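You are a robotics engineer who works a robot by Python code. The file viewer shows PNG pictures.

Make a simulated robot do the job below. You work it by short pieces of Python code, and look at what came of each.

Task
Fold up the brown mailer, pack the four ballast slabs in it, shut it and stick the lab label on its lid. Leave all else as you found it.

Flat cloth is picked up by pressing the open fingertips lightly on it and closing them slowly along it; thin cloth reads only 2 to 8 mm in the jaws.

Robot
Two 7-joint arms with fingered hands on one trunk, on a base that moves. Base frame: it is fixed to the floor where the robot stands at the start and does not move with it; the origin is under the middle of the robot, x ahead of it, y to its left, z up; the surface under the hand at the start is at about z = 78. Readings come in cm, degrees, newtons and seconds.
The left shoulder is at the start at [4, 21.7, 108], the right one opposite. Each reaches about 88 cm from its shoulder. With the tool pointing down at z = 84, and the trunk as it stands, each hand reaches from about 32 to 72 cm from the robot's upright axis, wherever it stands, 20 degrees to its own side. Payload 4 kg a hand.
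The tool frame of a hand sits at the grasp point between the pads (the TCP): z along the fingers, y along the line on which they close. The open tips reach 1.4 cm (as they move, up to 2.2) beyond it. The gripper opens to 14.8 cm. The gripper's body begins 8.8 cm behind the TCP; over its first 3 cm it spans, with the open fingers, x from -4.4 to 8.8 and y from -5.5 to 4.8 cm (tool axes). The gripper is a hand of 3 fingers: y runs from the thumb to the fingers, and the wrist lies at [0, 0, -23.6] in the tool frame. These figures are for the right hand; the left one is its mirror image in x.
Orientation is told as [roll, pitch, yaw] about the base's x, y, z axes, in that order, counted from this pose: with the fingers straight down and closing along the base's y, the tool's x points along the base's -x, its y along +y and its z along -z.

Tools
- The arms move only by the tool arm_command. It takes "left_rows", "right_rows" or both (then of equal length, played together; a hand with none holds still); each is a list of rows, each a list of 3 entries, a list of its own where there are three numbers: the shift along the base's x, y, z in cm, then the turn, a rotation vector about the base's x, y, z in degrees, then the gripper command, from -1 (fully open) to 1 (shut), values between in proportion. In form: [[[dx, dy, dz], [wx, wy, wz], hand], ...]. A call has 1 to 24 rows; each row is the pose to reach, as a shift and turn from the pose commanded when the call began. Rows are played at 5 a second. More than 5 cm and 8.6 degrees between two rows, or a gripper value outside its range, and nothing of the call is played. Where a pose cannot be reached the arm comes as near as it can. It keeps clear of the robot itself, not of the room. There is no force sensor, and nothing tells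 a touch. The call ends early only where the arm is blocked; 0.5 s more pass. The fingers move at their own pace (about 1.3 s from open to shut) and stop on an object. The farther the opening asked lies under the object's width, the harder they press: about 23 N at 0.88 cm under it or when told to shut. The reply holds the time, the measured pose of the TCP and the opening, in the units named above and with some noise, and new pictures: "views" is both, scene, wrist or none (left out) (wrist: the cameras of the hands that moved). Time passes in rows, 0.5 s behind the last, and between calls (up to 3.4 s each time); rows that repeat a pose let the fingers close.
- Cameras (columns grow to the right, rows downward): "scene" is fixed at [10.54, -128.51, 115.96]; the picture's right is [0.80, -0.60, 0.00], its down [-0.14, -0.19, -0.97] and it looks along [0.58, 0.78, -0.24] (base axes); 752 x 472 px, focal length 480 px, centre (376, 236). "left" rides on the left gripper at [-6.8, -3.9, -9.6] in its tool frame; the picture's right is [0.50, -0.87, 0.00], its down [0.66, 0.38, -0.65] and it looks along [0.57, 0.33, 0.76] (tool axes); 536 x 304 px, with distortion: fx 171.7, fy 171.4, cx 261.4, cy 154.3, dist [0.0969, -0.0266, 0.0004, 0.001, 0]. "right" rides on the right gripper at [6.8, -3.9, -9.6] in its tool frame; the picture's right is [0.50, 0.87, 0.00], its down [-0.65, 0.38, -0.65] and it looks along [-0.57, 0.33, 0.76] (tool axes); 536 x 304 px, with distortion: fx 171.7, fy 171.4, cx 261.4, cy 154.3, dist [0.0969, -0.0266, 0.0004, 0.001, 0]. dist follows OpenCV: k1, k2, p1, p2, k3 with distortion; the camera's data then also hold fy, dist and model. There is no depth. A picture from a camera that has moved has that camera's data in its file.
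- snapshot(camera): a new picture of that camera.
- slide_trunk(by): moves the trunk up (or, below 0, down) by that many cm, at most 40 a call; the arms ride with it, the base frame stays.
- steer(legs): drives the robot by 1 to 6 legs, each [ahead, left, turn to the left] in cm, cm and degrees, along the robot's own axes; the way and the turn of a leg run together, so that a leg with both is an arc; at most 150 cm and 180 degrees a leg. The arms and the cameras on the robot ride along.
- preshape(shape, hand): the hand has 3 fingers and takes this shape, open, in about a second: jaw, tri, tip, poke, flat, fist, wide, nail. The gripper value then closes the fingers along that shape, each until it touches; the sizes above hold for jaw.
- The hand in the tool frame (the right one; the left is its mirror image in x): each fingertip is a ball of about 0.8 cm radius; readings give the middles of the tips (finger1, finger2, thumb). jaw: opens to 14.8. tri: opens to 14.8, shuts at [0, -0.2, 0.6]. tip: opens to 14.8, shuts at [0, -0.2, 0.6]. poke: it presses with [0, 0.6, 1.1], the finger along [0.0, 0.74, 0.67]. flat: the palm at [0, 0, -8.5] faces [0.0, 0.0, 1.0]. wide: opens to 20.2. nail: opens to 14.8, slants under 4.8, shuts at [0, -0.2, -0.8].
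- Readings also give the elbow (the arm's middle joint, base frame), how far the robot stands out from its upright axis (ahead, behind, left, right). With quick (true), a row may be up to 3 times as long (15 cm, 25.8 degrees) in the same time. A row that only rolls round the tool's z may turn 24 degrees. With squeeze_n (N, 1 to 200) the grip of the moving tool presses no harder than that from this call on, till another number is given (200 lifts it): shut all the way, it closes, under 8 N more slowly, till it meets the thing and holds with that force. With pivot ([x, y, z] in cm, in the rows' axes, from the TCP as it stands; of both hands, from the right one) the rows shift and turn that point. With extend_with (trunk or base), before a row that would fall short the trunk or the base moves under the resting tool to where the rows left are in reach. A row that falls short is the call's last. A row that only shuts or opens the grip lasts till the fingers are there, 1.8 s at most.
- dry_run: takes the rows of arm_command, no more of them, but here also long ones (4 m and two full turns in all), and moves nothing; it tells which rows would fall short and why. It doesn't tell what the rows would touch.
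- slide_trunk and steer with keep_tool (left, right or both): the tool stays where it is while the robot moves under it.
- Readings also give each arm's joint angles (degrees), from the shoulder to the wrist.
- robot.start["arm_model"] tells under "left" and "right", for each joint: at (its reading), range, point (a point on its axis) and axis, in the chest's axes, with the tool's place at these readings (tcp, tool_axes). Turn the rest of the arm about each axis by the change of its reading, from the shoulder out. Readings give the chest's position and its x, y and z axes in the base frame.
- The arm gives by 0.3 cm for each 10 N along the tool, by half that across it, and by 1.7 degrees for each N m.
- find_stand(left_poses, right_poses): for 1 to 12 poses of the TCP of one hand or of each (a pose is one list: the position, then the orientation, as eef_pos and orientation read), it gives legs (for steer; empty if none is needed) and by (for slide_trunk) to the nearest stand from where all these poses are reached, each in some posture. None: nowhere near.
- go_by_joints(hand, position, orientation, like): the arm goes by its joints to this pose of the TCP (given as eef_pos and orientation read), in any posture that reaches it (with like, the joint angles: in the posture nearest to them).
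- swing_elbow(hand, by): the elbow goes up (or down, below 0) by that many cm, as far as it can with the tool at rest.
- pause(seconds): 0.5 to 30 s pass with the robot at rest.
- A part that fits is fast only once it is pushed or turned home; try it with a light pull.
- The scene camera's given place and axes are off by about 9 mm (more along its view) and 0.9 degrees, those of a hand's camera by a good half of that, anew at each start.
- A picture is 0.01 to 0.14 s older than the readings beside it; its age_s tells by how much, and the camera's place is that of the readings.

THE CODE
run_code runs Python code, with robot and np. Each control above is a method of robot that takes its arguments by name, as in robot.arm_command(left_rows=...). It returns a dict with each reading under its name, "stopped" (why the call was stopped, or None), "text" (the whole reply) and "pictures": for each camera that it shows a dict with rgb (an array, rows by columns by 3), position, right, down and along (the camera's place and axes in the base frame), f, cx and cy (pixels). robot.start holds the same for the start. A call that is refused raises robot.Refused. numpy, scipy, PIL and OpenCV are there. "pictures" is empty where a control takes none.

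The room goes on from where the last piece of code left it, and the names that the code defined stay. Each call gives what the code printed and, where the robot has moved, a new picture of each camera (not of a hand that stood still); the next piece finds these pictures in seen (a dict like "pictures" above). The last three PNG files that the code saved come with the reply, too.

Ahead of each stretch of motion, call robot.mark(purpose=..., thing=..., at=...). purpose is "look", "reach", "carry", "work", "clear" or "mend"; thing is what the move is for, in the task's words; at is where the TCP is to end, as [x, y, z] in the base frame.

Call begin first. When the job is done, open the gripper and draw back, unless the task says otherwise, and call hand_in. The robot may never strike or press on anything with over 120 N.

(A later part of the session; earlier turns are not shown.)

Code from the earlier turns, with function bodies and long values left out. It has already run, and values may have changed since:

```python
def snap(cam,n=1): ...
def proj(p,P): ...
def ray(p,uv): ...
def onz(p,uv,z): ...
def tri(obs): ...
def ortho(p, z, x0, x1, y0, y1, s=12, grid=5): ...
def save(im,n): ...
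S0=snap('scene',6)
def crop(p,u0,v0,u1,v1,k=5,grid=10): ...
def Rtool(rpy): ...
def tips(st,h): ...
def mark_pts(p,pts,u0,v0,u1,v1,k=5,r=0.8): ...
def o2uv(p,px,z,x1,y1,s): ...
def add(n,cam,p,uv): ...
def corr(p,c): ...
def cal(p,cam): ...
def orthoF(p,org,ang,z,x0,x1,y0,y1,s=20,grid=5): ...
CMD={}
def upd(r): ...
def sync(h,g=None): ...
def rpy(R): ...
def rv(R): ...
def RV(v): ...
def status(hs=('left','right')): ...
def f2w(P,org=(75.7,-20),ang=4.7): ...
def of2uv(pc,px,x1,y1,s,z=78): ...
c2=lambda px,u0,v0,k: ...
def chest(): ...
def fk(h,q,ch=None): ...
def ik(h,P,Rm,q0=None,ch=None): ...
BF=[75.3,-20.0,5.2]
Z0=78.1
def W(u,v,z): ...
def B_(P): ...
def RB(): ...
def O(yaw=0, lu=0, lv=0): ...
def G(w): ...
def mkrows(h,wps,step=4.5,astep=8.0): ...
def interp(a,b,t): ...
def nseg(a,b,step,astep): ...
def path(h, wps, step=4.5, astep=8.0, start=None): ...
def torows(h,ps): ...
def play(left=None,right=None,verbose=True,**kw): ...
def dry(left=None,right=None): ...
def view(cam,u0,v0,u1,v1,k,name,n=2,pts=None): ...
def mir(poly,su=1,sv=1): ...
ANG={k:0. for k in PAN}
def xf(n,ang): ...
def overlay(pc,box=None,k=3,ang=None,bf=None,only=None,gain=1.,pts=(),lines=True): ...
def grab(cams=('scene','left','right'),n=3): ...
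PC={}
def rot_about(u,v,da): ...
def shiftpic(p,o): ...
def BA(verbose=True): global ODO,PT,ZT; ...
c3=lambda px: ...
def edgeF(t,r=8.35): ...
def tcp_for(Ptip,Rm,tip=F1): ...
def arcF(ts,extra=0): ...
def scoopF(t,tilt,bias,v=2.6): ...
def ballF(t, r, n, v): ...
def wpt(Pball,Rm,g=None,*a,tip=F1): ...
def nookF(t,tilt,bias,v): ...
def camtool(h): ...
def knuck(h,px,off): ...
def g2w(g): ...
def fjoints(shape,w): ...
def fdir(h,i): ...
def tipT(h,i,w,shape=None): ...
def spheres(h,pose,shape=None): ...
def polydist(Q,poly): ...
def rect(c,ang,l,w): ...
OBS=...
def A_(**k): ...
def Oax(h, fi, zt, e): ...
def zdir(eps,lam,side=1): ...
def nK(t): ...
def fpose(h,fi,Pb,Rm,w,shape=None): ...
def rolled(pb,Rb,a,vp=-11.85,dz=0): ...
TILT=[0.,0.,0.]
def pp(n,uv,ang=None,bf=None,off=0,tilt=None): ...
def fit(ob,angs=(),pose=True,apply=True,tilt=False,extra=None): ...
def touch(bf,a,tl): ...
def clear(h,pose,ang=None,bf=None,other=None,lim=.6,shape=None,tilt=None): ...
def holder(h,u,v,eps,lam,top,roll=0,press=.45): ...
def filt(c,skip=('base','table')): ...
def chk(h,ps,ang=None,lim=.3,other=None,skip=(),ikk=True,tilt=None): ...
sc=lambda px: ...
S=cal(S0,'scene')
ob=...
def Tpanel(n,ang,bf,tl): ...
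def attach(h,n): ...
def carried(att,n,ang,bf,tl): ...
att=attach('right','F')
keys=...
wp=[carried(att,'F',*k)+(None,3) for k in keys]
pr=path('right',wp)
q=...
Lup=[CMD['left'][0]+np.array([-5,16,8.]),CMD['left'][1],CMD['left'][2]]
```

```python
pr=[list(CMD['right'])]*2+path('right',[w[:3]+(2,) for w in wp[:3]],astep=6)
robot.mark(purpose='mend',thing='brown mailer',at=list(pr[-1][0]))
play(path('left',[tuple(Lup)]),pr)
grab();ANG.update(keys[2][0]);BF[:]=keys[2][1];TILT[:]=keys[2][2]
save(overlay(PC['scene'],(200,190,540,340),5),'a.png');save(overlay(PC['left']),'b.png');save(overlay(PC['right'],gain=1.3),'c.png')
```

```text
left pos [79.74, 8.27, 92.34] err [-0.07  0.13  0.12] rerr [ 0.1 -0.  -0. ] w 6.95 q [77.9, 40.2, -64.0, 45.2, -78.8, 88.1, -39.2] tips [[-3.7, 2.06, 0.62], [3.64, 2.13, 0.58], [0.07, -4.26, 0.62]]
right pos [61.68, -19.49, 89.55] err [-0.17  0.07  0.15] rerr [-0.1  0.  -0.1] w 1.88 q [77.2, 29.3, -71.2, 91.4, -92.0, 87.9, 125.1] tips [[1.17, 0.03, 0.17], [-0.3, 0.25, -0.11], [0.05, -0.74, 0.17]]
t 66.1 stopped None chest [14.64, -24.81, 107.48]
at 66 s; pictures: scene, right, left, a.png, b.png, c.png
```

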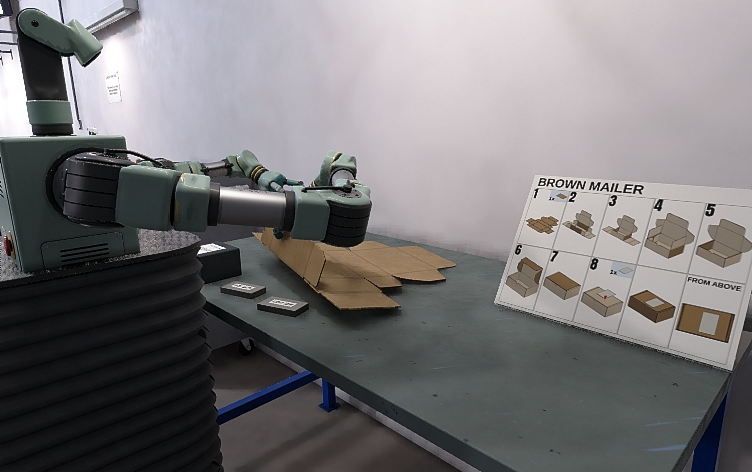

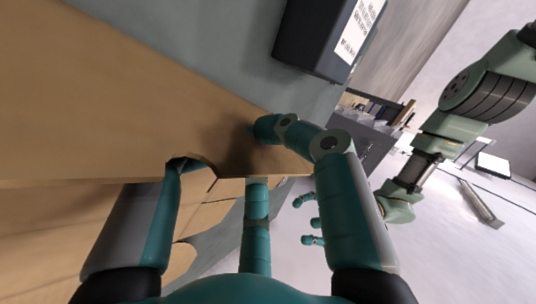

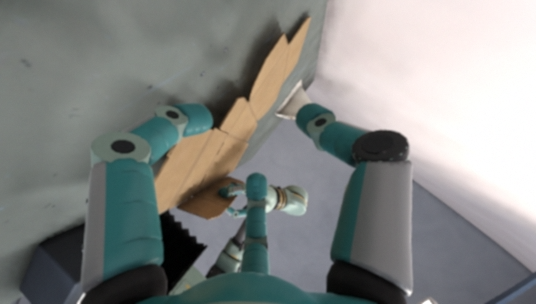

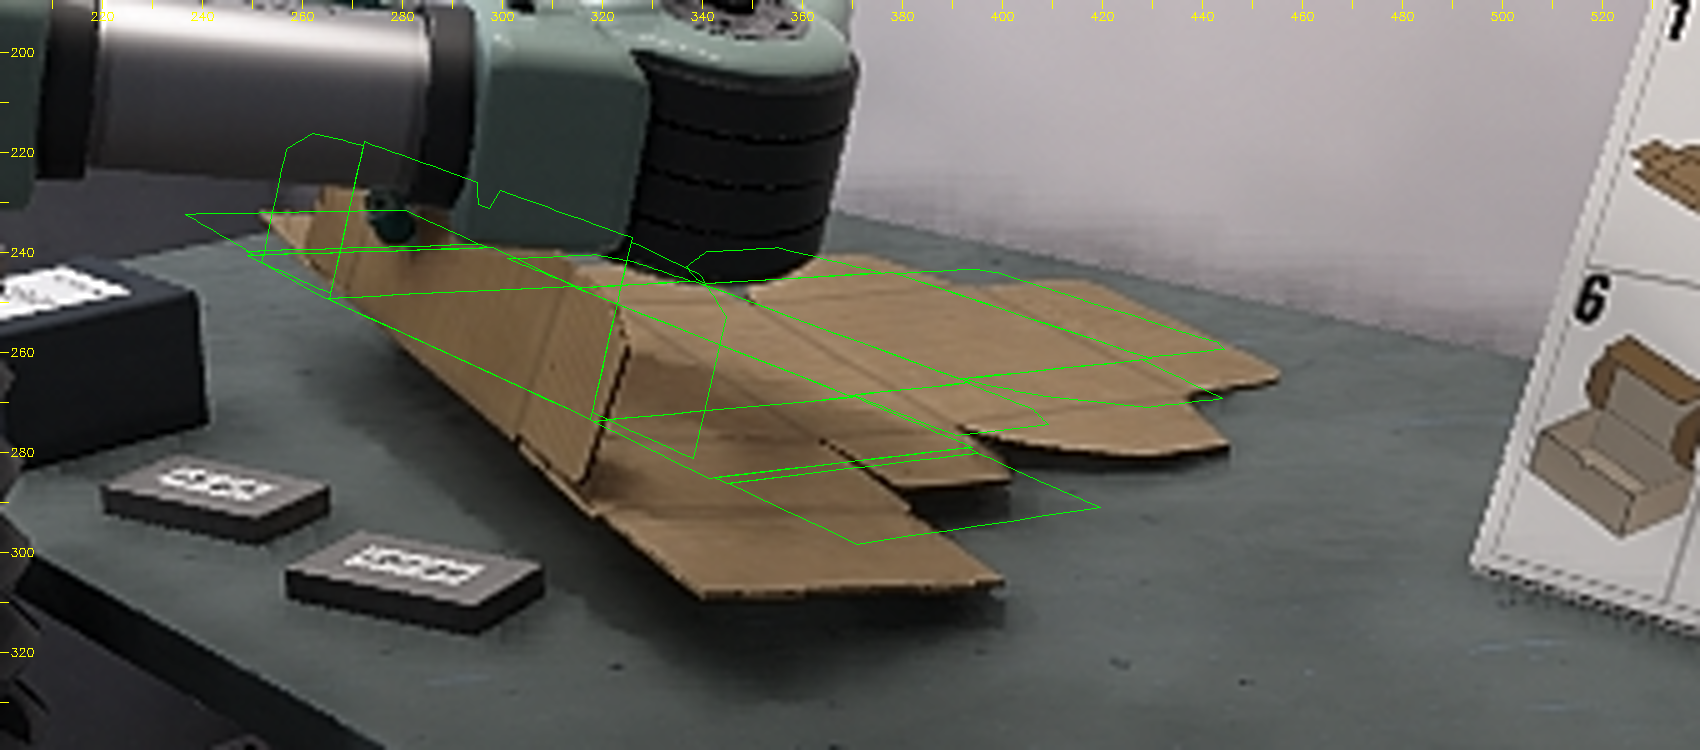

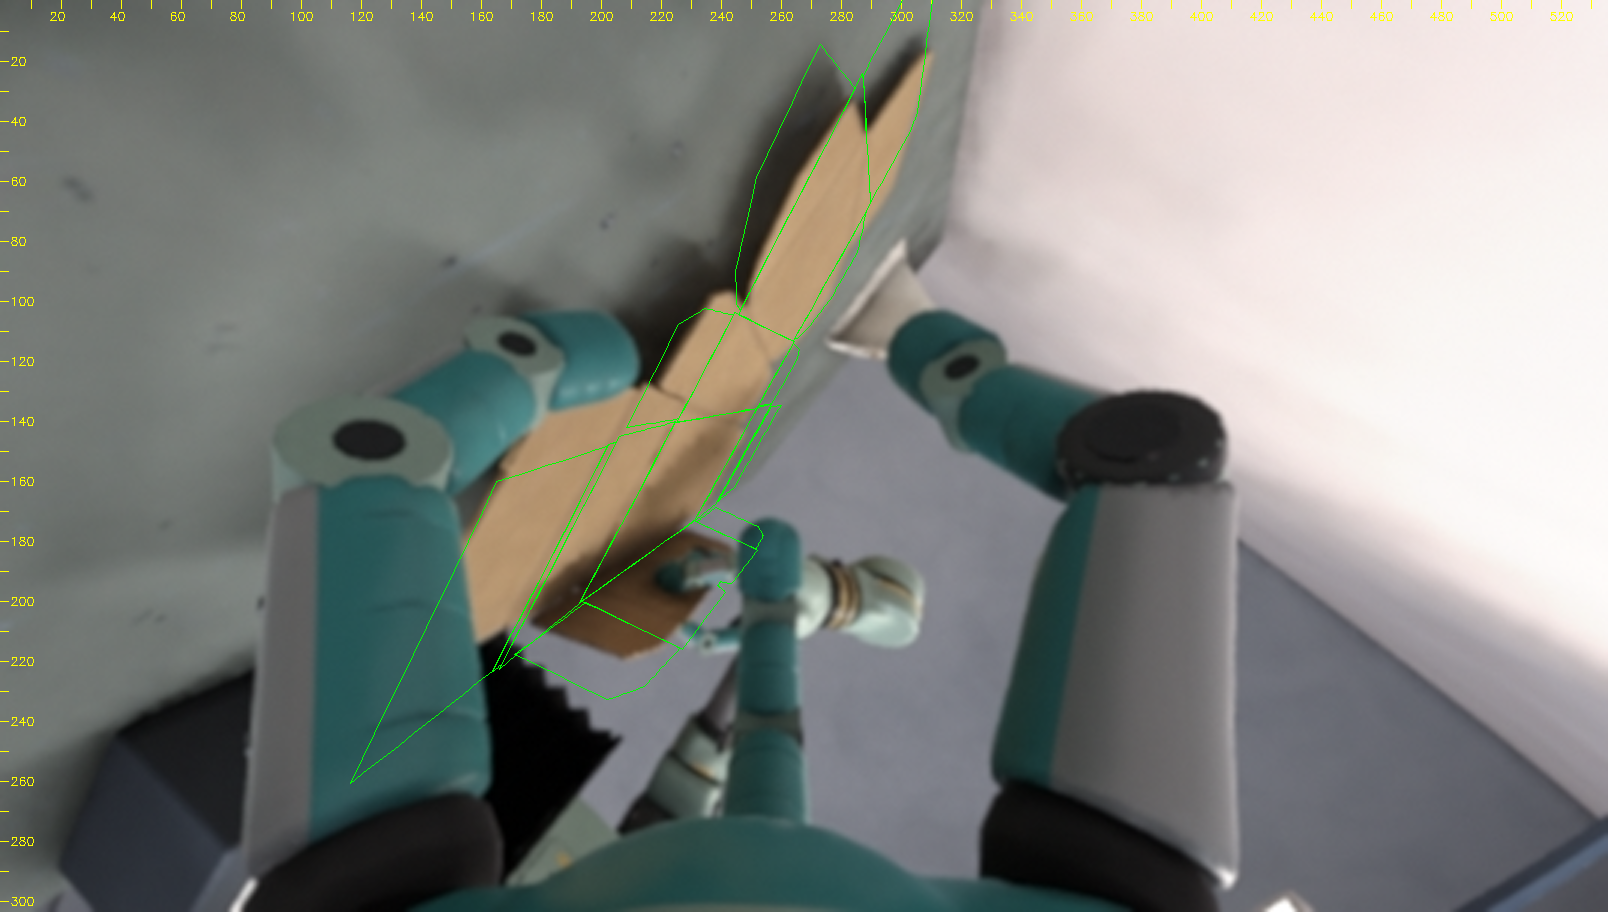

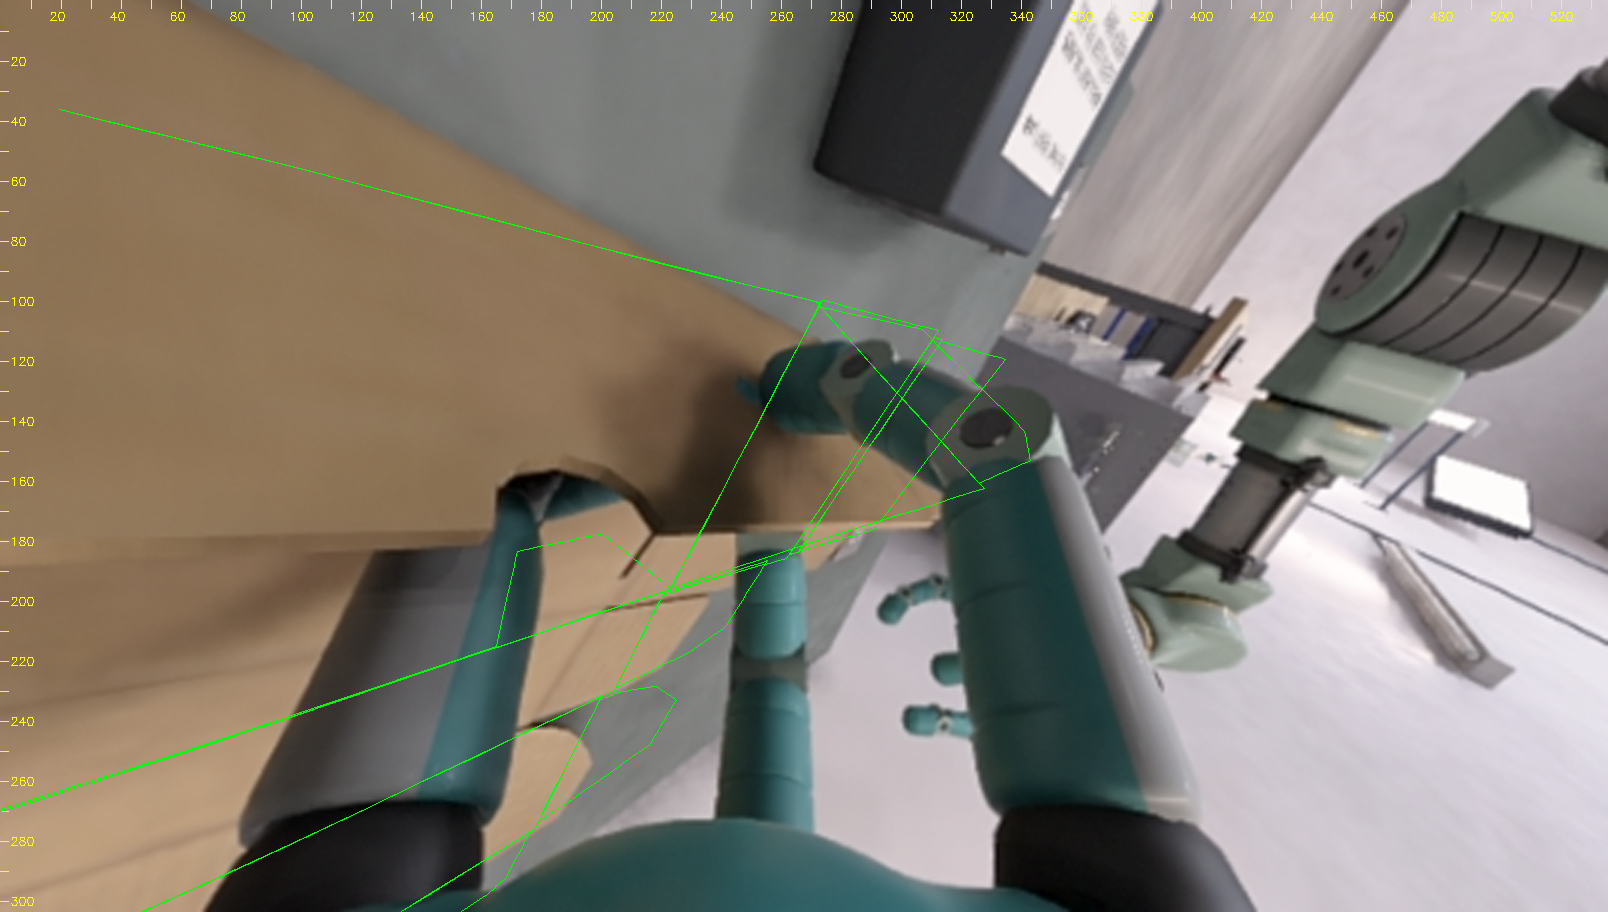

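```python
sc=lambda px:c2(px,200,190,5)
ob=[('iR',(-7.2,-28.95),'scene',sc((703,598))),('iR',(7.2,-28.95),'scene',sc((1004,582))),('eKR',(14.3,-18.9),'scene',sc((1010,480))),('flR',(28.2,-18.4),'scene',sc((1229,447))),('tuck',(38,-10.4),'scene',sc((1280,378))),('lid',(16.2,-11),'scene',sc((957,426))),('eFR',(-8.05,-18.9),'scene',sc((580,487))),('eFR',(-14.3,-18.9),'scene',sc((630,346))),('iL',(-7.2,28.95),'scene',sc((259,212))),
('flL',(28.2,18.4),'left',c3((850,104))),('eKL',(14.3,18.9),'left',c3((714,294))),('eFL',(-8.05,18.9),'left',c3((531,623))),('eFL',(-14.3,18.9),'left',c3((622,658))),
('F',(-16.1,-1),'right',c3((495,535))),('F',(-16.1,1),'right',c3((655,535)))]
BF[2]=-6
fit(ob,['F','K','lid','oR','oL'],tilt=True,extra=touch)
def show_pts(l):
    for n,uv in l: print(n,uv,np.round(pp(n,uv)[0]-[0,0,Z0+.12],1))
show_pts([('base',(-7.75,0)),('lid',(19.3,11)),('flL',(19.3,16)),('tuck',(38.9,-9.2)),('iR',(7.2,-29)),('iL',(-7.2,29))])
att=attach('right','F');print(att[0],att[1][:,2],att[1]@fdir('right',0))
print(CMD['right'][0],rpy(CMD['right'][1]))
```

```text
[ 66.02 -25.91  -5.14] [ 2.95 10.67  4.81] {'F': 102.3, 'K': 3.1, 'lid': 3.3, 'oR': -2.0, 'oL': 1.7} [1.6 0.2 0.5 2.1 1.6 0.4 0.2 0.3 1.4 3.5 1.5 1.6 2.  0.8 1.5]
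base (-7.75, 0) [ 58.4 -25.2   6.2]
lid (19.3, 11) [ 86.1 -16.7   2.6]
flL (19.3, 16) [ 86.6 -11.8   2.8]
tuck (38.9, -9.2) [ 1.036e+02 -3.870e+01  1.000e-01]
iR (7.2, -29) [ 70.1 -55.3   1.4]
iL (-7.2, 29) [61.9  3.5  8.1]
[-13.115884     6.22008689   0.80404043] [ 0.82641065  0.55999916 -0.05870585] [-0.19773583  0.19101839 -0.96141797]
[ 61.85055207 -19.55778382  89.39695638] [42.42576902 16.26416283  9.54414609]
at 66 s; pictures: none, as the robot has not moved
```

```python
c=CMD['right']
tg=(np.array([60.6,-17.0,90.6]),RV([0,0,20])@RV([5,0,0])@c[1],None)
pr=path('right',[tg],astep=5)
print(ik('right',tg[0],tg[1]))
robot.mark(purpose='mend',thing='brown mailer',at=list(tg[0]))
play(None,pr)
grab();BF[:]=[67,-21,8];TILT[:]=[6,10,5.5]
save(overlay(PC['scene'],(200,190,540,340),5),'a.png');save(overlay(PC['left']),'b.png');save(overlay(PC['right'],gain=1.3),'c.png')
```

```text
(array([ 80.3,  19.5, -74.8,  74.1, -86.7, 103.1,  93.8]), 0.0)
right pos [60.41, -17.19, 90.9] err [-0.19 -0.19  0.3 ] rerr [-0.1  0.1 -0. ] w 1.89 q [80.9, 20.3, -75.1, 76.1, -85.7, 101.9, 95.6] tips [[1.17, 0.03, 0.17], [-0.3, 0.25, -0.11], [0.05, -0.74, 0.17]]
t 67.7 stopped None chest [14.65, -24.79, 107.48]
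at 68 s; pictures: scene, right, a.png, b.png, c.png
```

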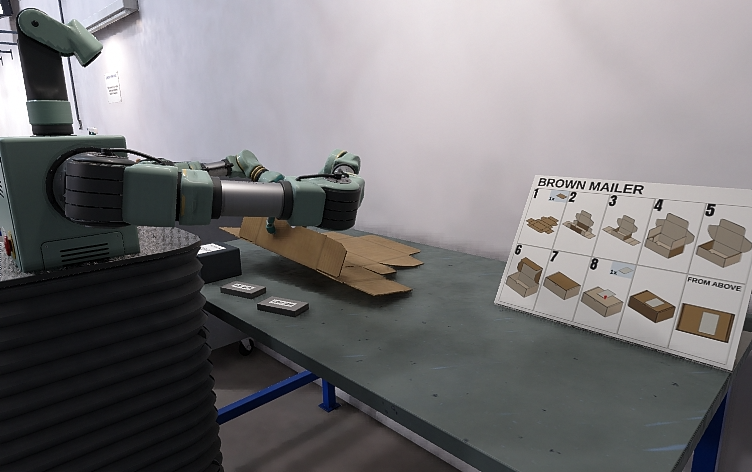

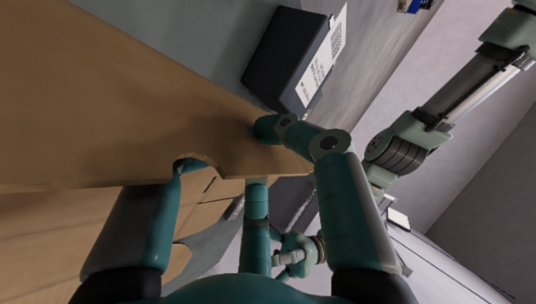

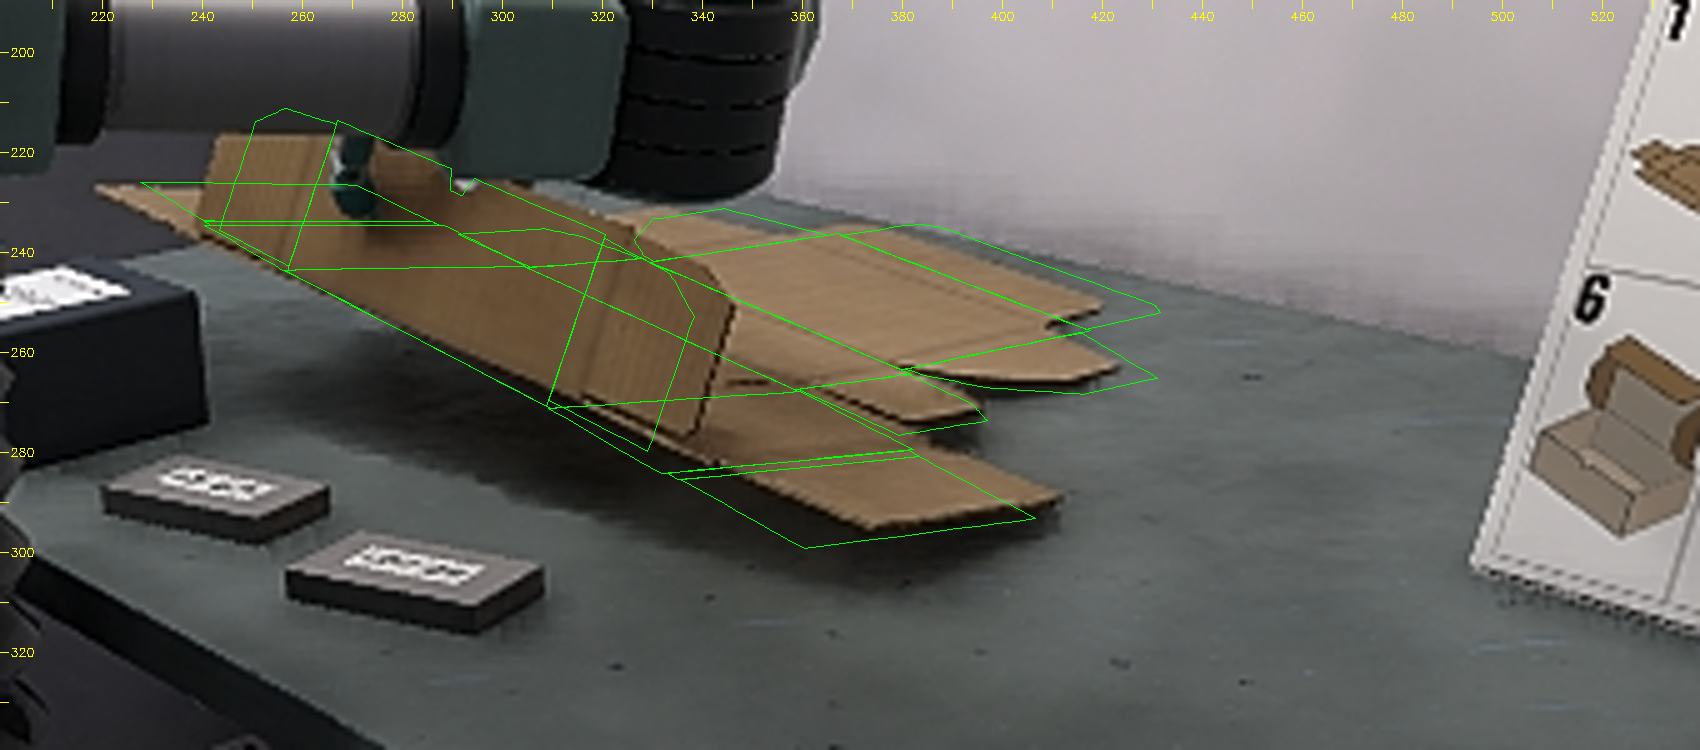

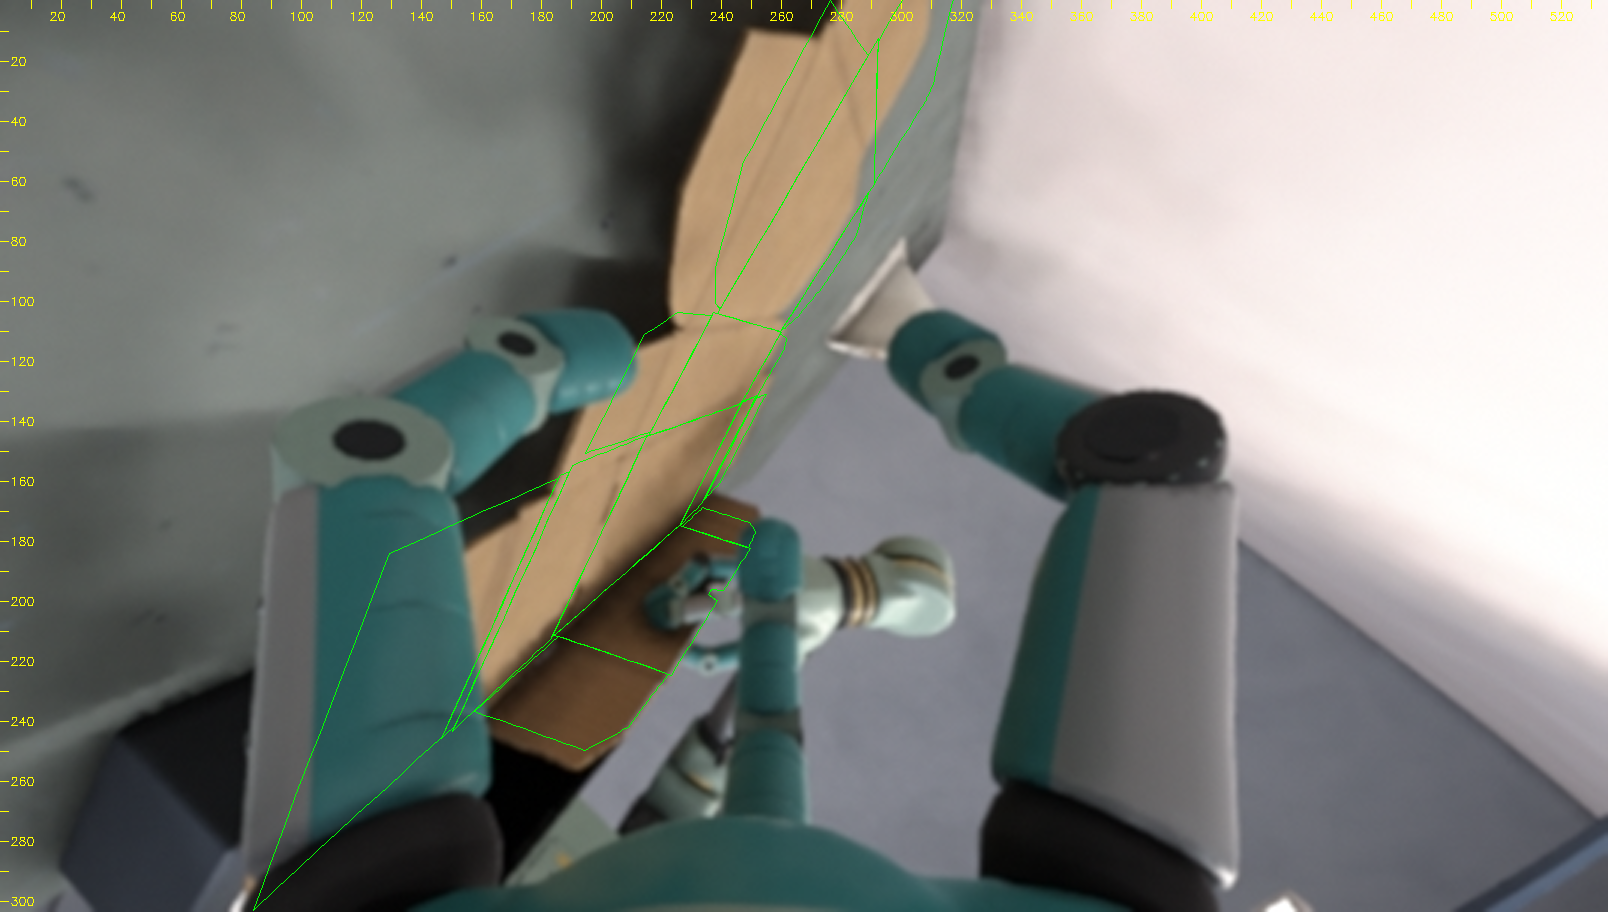

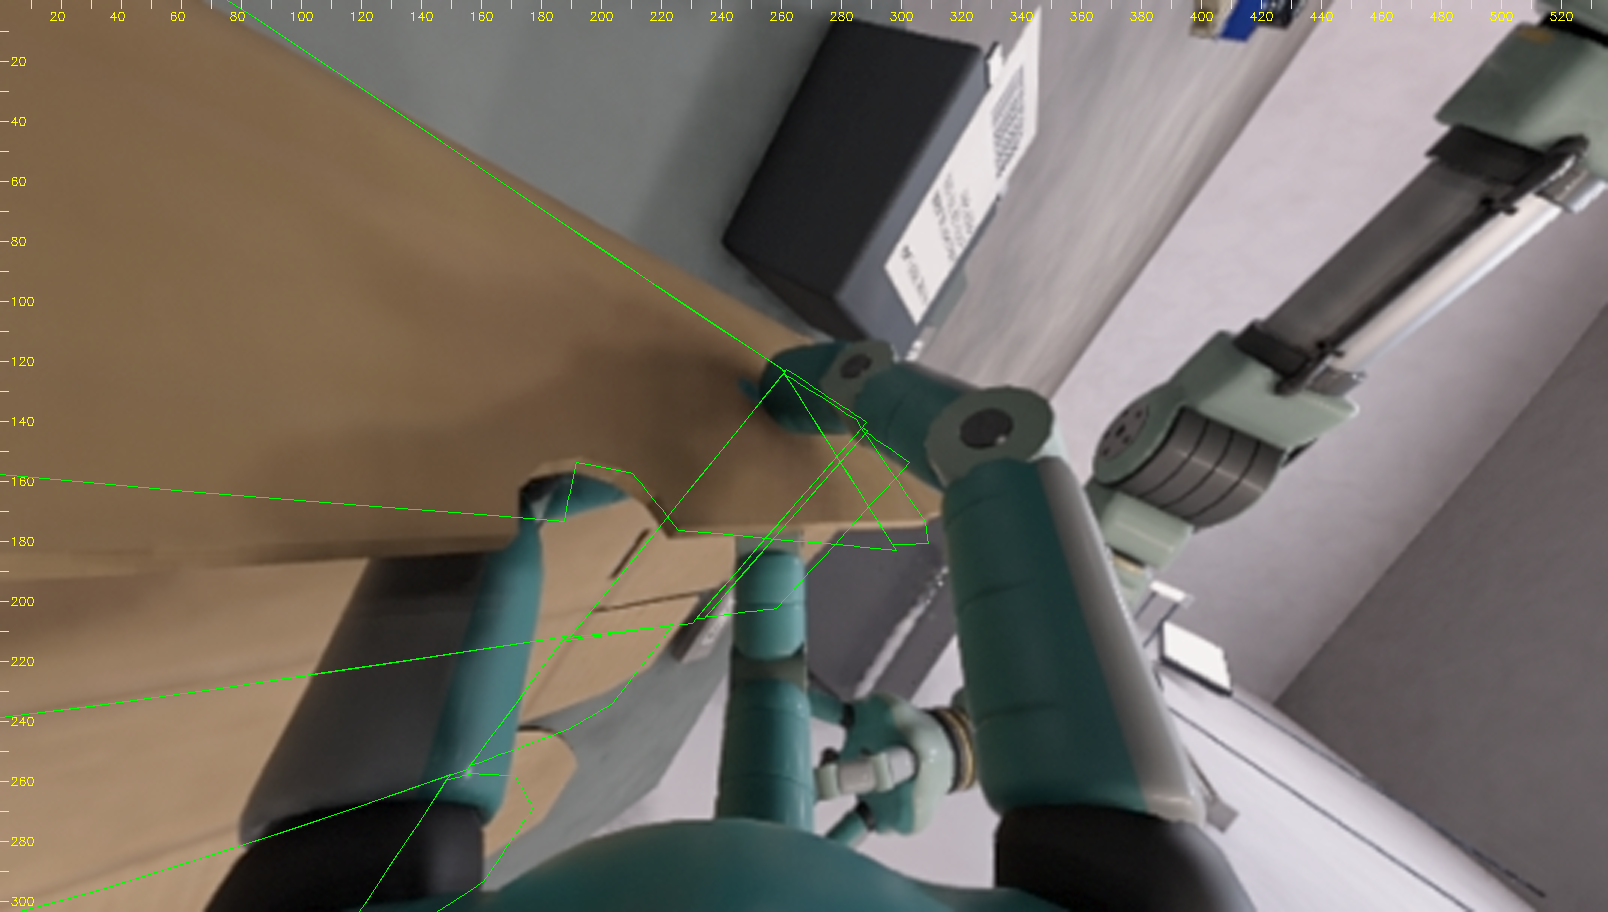

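```python
sc=lambda px:c2(px,200,190,5)
ob=[('iR',(-7.2,-28.95),'scene',sc((872,528))),('iR',(7.2,-28.95),'scene',sc((1064,496))),('eKR',(14.3,-18.9),'scene',sc((982,405))),('flR',(28.2,-18.4),'scene',sc((1118,368))),('tuck',(38,-10.4),'scene',sc((1101,309))),('lid',(16.2,-11),'scene',sc((897,367))),('eFR',(-8.05,-18.9),'scene',sc((693,434))),('eFR',(-14.3,-18.9),'scene',sc((736,306))),('iL',(-7.2,28.95),'scene',sc((94,188))),
('flL',(28.2,18.4),'left',c3((749,31))),('lid',(16.2,11),'left',c3((686,329))),('eKL',(8.05,18.9),'left',c3((549,494))),('eFL',(-14.3,18.9),'left',c3((578,771))),('eFR',(-8.05,-18.9),'left',c3((716,492))),
('F',(-16.1,-1),'right',c3((518,545))),('F',(-16.1,1),'right',c3((668,537)))]
BF[2]=14
fit(ob,['F','K','lid','oR','oL'],tilt=True,extra=touch)
show_pts([('base',(-7.75,0)),('lid',(19.3,11)),('flL',(19.3,16)),('flL',(22.3,18.3)),('tuck',(38.9,-9.2)),('iR',(7.2,-29)),('iL',(-7.2,29)),('iL',(7.2,29))])
att=attach('right','F');print(att[0],att[1][:,2],att[1]@fdir('right',0))
# next hand pose: yaw 9, same raise
k2=(A_(),[67.3,-20.3,9.],[6.5,TILT[1],TILT[2]+.2]);w2=carried(att,'F',*k2);print(w2[0]-CMD['right'][0],rv(w2[1]@CMD['right'][1].T))
sv=list(BF);BF[:]=k2[1]
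RL=Oax('left',0,zdir(30,16),nK(0))
Lw=fpose('left',0,(17.0,22,2.1),RL,7);Lin=fpose('left',0,(19.5,10.8,2.1),RL,7)
pl=path('left',[(Lw[0]+[0,1,3],RL,G(7)),tuple(Lw),tuple(Lin)+(2.5,)])
chk('left',pl,k2[0],tilt=k2[2]);BF[:]=sv
```

```text
[ 66.51 -21.41  14.79] [ 6.17 11.93  5.79] {'F': 102.3, 'K': 3.8, 'lid': 3.3, 'oR': -1.8, 'oL': 1.0} [0.9 0.6 1.3 2.2 1.8 1.4 0.4 1.2 1.2 2.5 2.1 1.9 0.6 1.8 0.2 0.5]
base (-7.75, 0) [ 59.2 -23.3   7.4]
lid (19.3, 11) [82.4 -6.   3.9]
flL (19.3, 16) [81.2 -1.2  4.4]
flL (22.3, 18.3) [83.6  1.8  4.4]
tuck (38.9, -9.2) [ 1.06e+02 -2.08e+01  1.00e-01]
iR (7.2, -29) [ 79.9 -47.6   0.7]
iL (-7.2, 29) [53.   4.8 10.6]
iL (7.2, 29) [66.7  8.4  7.6]
[-12.88724531   6.33186919   0.82749085] [ 0.81349536  0.57812424 -0.06322702] [-0.19050271  0.16217914 -0.96815218]
[1.27656942 1.6553566  0.23203139] [ 0.31200242  0.06570853 -5.85299713]
last q [ 73.5  18.6 -63.7  32.  -79.2  74.7 -37.7]
at 68 s; pictures: none, as the robot has not moved
```

```python
robot.mark(purpose='reach',thing='brown mailer',at=list(Lw[0]))
play(path('left',[(Lw[0]+[0,1,3],RL,G(7)),tuple(Lw)]),path('right',[(w2[0],RV([0,0,-1.5])@w2[1],None,None,2)]))
grab();BF[:]=k2[1];TILT[:]=k2[2]
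save(overlay(PC['scene'],(200,190,540,340),5),'a.png');save(overlay(PC['left']),'b.png')
```

```text
left pos [81.17, 2.66, 84.28] err [-0.17  0.05  0.06] rerr [-0.   0.   0.5] w 6.95 q [70.4, 33.8, -62.7, 43.7, -77.5, 79.6, -40.4] tips [[-3.7, 2.06, 0.62], [3.64, 2.13, 0.58], [0.07, -4.26, 0.62]]
right pos [61.64, -15.28, 91.02] err [-0.24  0.06  0.19] rerr [-0.   0.1  0. ] w 1.93 q [79.5, 20.2, -72.7, 77.6, -86.5, 95.5, 105.2] tips [[1.17, 0.03, 0.17], [-0.33, 0.23, -0.24], [0.05, -0.74, 0.17]]
t 69.0 stopped None chest [14.66, -24.82, 107.48]
at 69 s; pictures: scene, right, left, a.png, b.png
```

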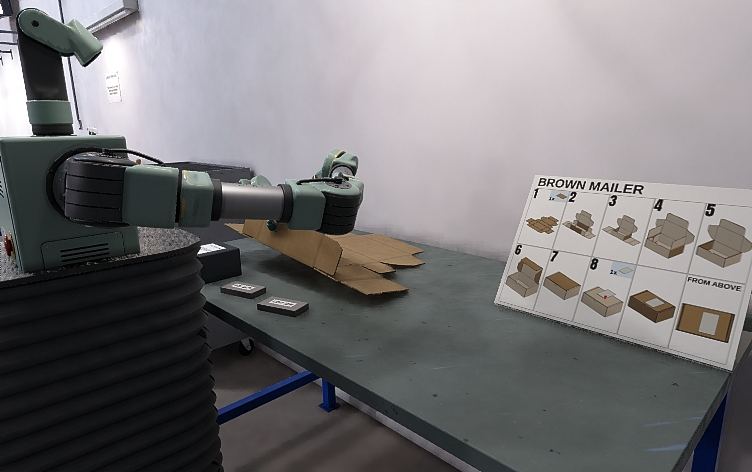

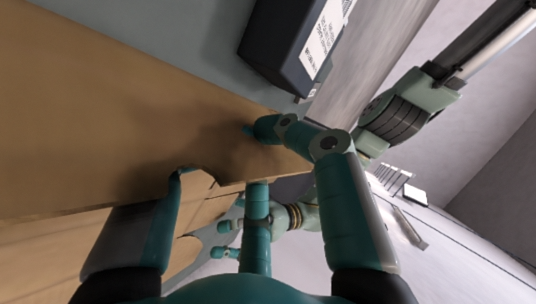

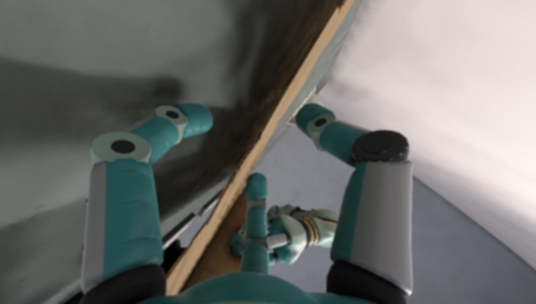

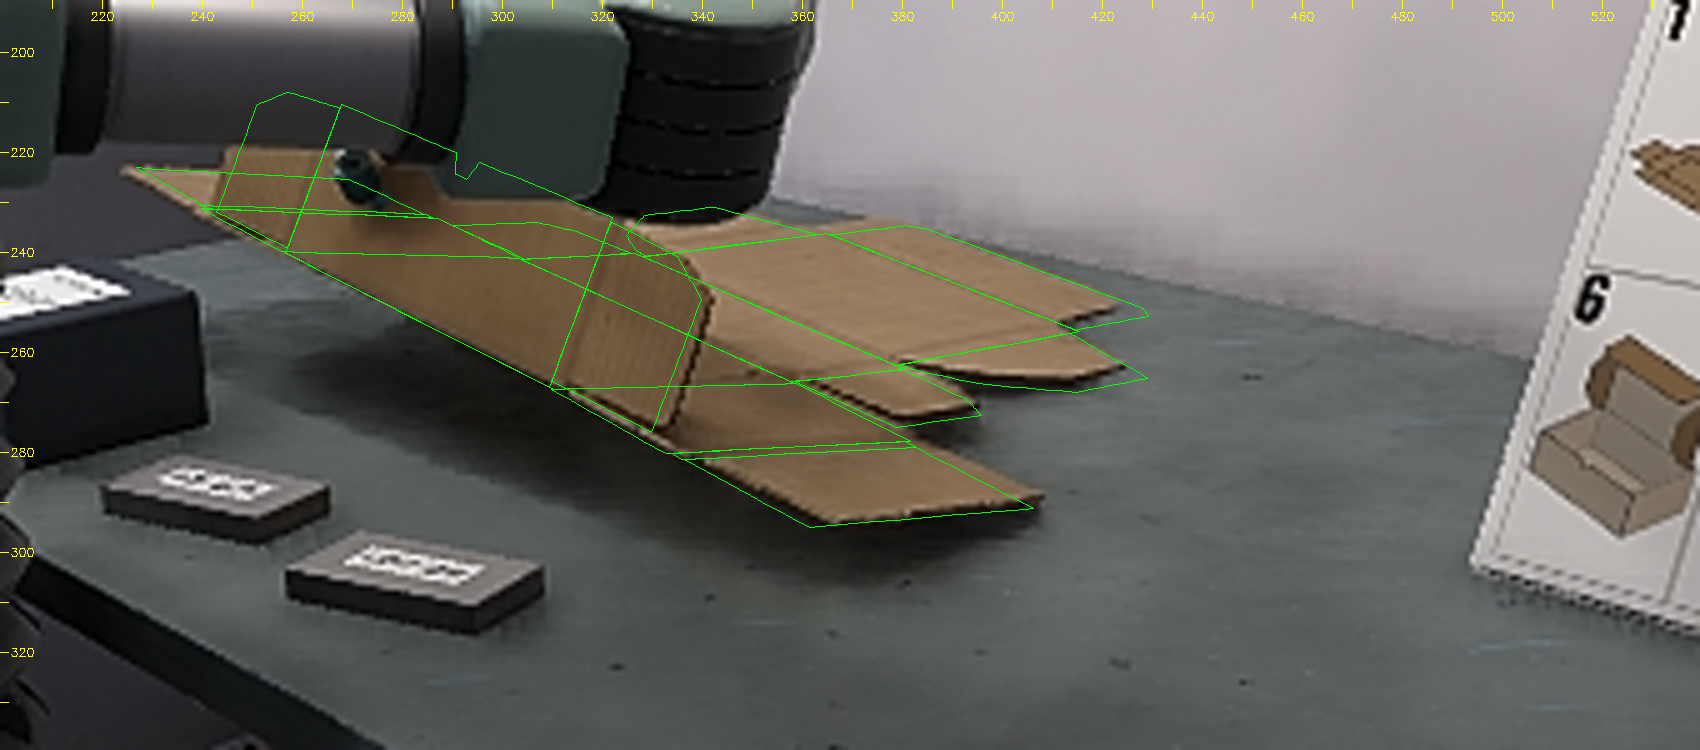

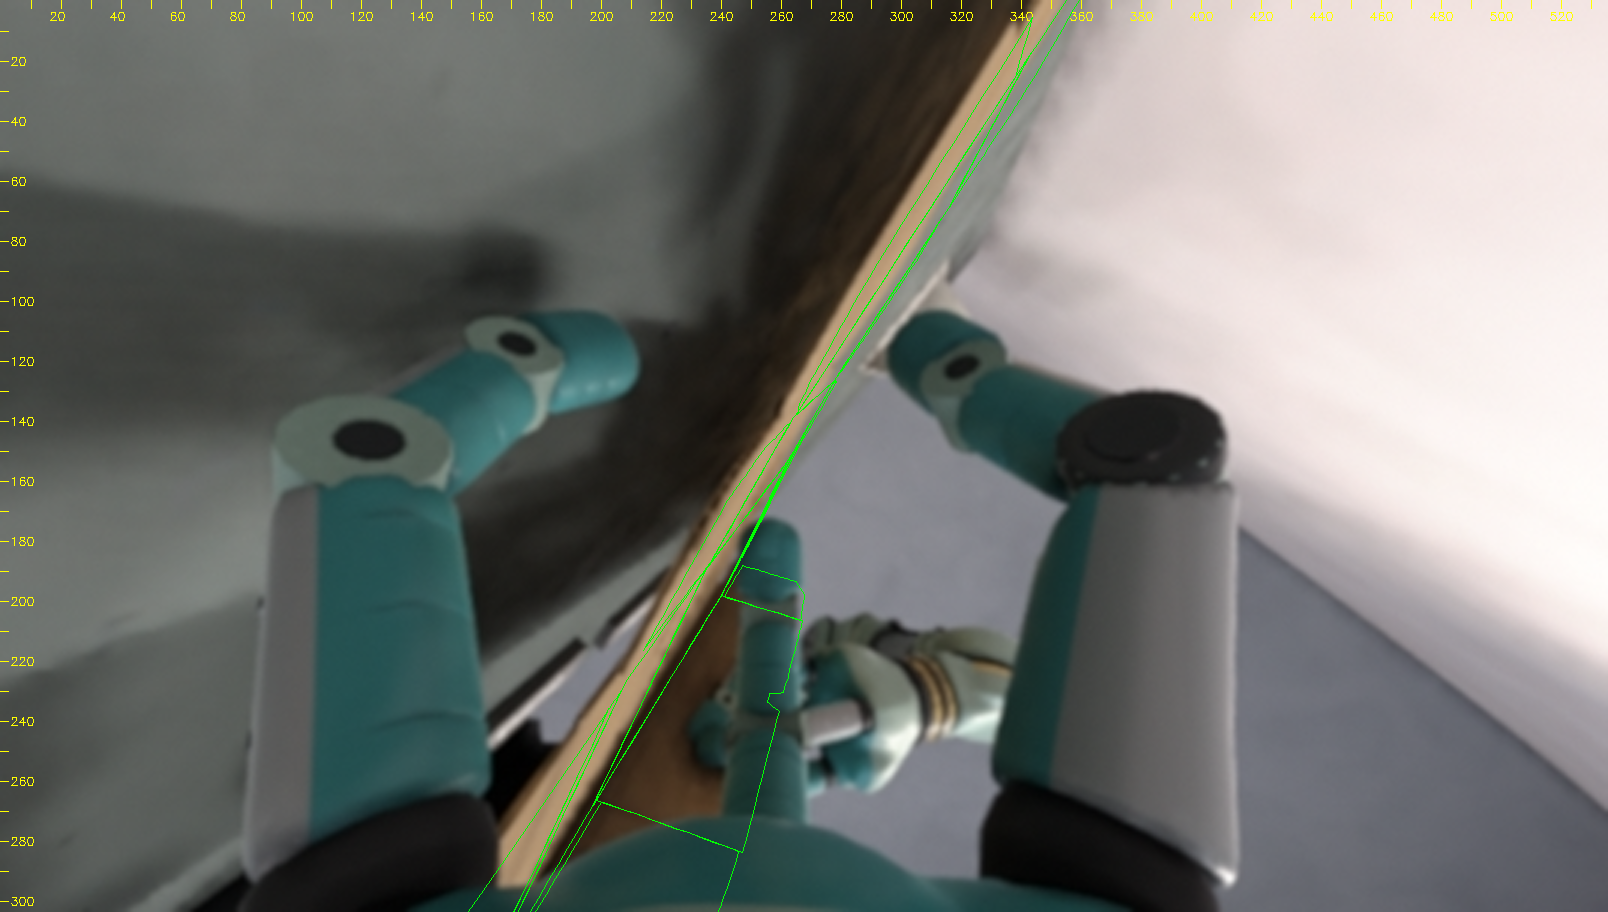

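```python
Lin=fpose('left',0,(19.9,11.4,2.1),RL,7)
robot.mark(purpose='reach',thing='brown mailer',at=list(Lin[0]))
play(path('left',[tuple(Lin)+(2.5,)]),None)
BF[:]=[67.3,-20.3,11.3];att=attach('right','F')
w3=carried(att,'F',A_(F=100),[67.9,-19.7,7.0],[0,-4,.75])
print(w3[0],rpy(w3[1]))
robot.mark(purpose='carry',thing='brown mailer',at=list(w3[0]))
play(None,path('right',[(w3[0],w3[1],None,1.6)],astep=5))
robot.mark(purpose='clear',thing='brown mailer',at=list(w3[0]))
play(None,path('right',[(None,None,G(7))]))
grab();BF[:]=[67.7,-19.8,8.5];TILT[:]=[0,-4,.6];ANG.update(K=4,lid=0,oR=0,oL=0,F=98)
save(overlay(PC['scene'],(200,190,440,325),6),'a.png');save(overlay(PC['left']),'b.png');save(overlay(PC['right'],gain=1.3),'c.png')
```

```text
left pos [85.41, -7.4, 84.15] err [-0.45  0.   -0.07] rerr [-0.  0.  0.] w 6.95 q [73.1, 20.7, -63.9, 35.3, -78.9, 74.1, -36.4] tips [[-3.7, 2.06, 0.62], [3.64, 2.13, 0.58], [0.07, -4.26, 0.62]]
t 71.1 stopped None chest [14.68, -24.85, 107.48]
[ 61.00531652 -13.9821993   83.5045927 ] [37.68968772 -1.18831004 18.43202775]
right pos [60.89, -13.82, 83.65] err [-0.12  0.16  0.15] rerr [ 0.2 -0.2 -0. ] w 1.97 q [75.3, 22.9, -77.3, 95.6, -105.0, 77.2, 122.6] tips [[1.17, 0.03, 0.17], [-0.28, 0.2, -0.07], [0.03, -0.93, 0.19]]
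t 72.7 stopped None chest [14.67, -24.85, 107.48]
right pos [60.93, -13.86, 83.62] err [-0.08  0.12  0.12] rerr [ 0.2 -0.2 -0. ] w 7.03 q [75.3, 22.9, -77.3, 95.5, -105.0, 77.2, 122.5] tips [[3.72, 2.06, 0.61], [-3.6, 2.13, 0.58], [-0.1, -4.42, 0.64]]
t 73.6 stopped None chest [14.67, -24.86, 107.48]
at 74 s; pictures: scene, right, left, a.png, b.png, c.png
```

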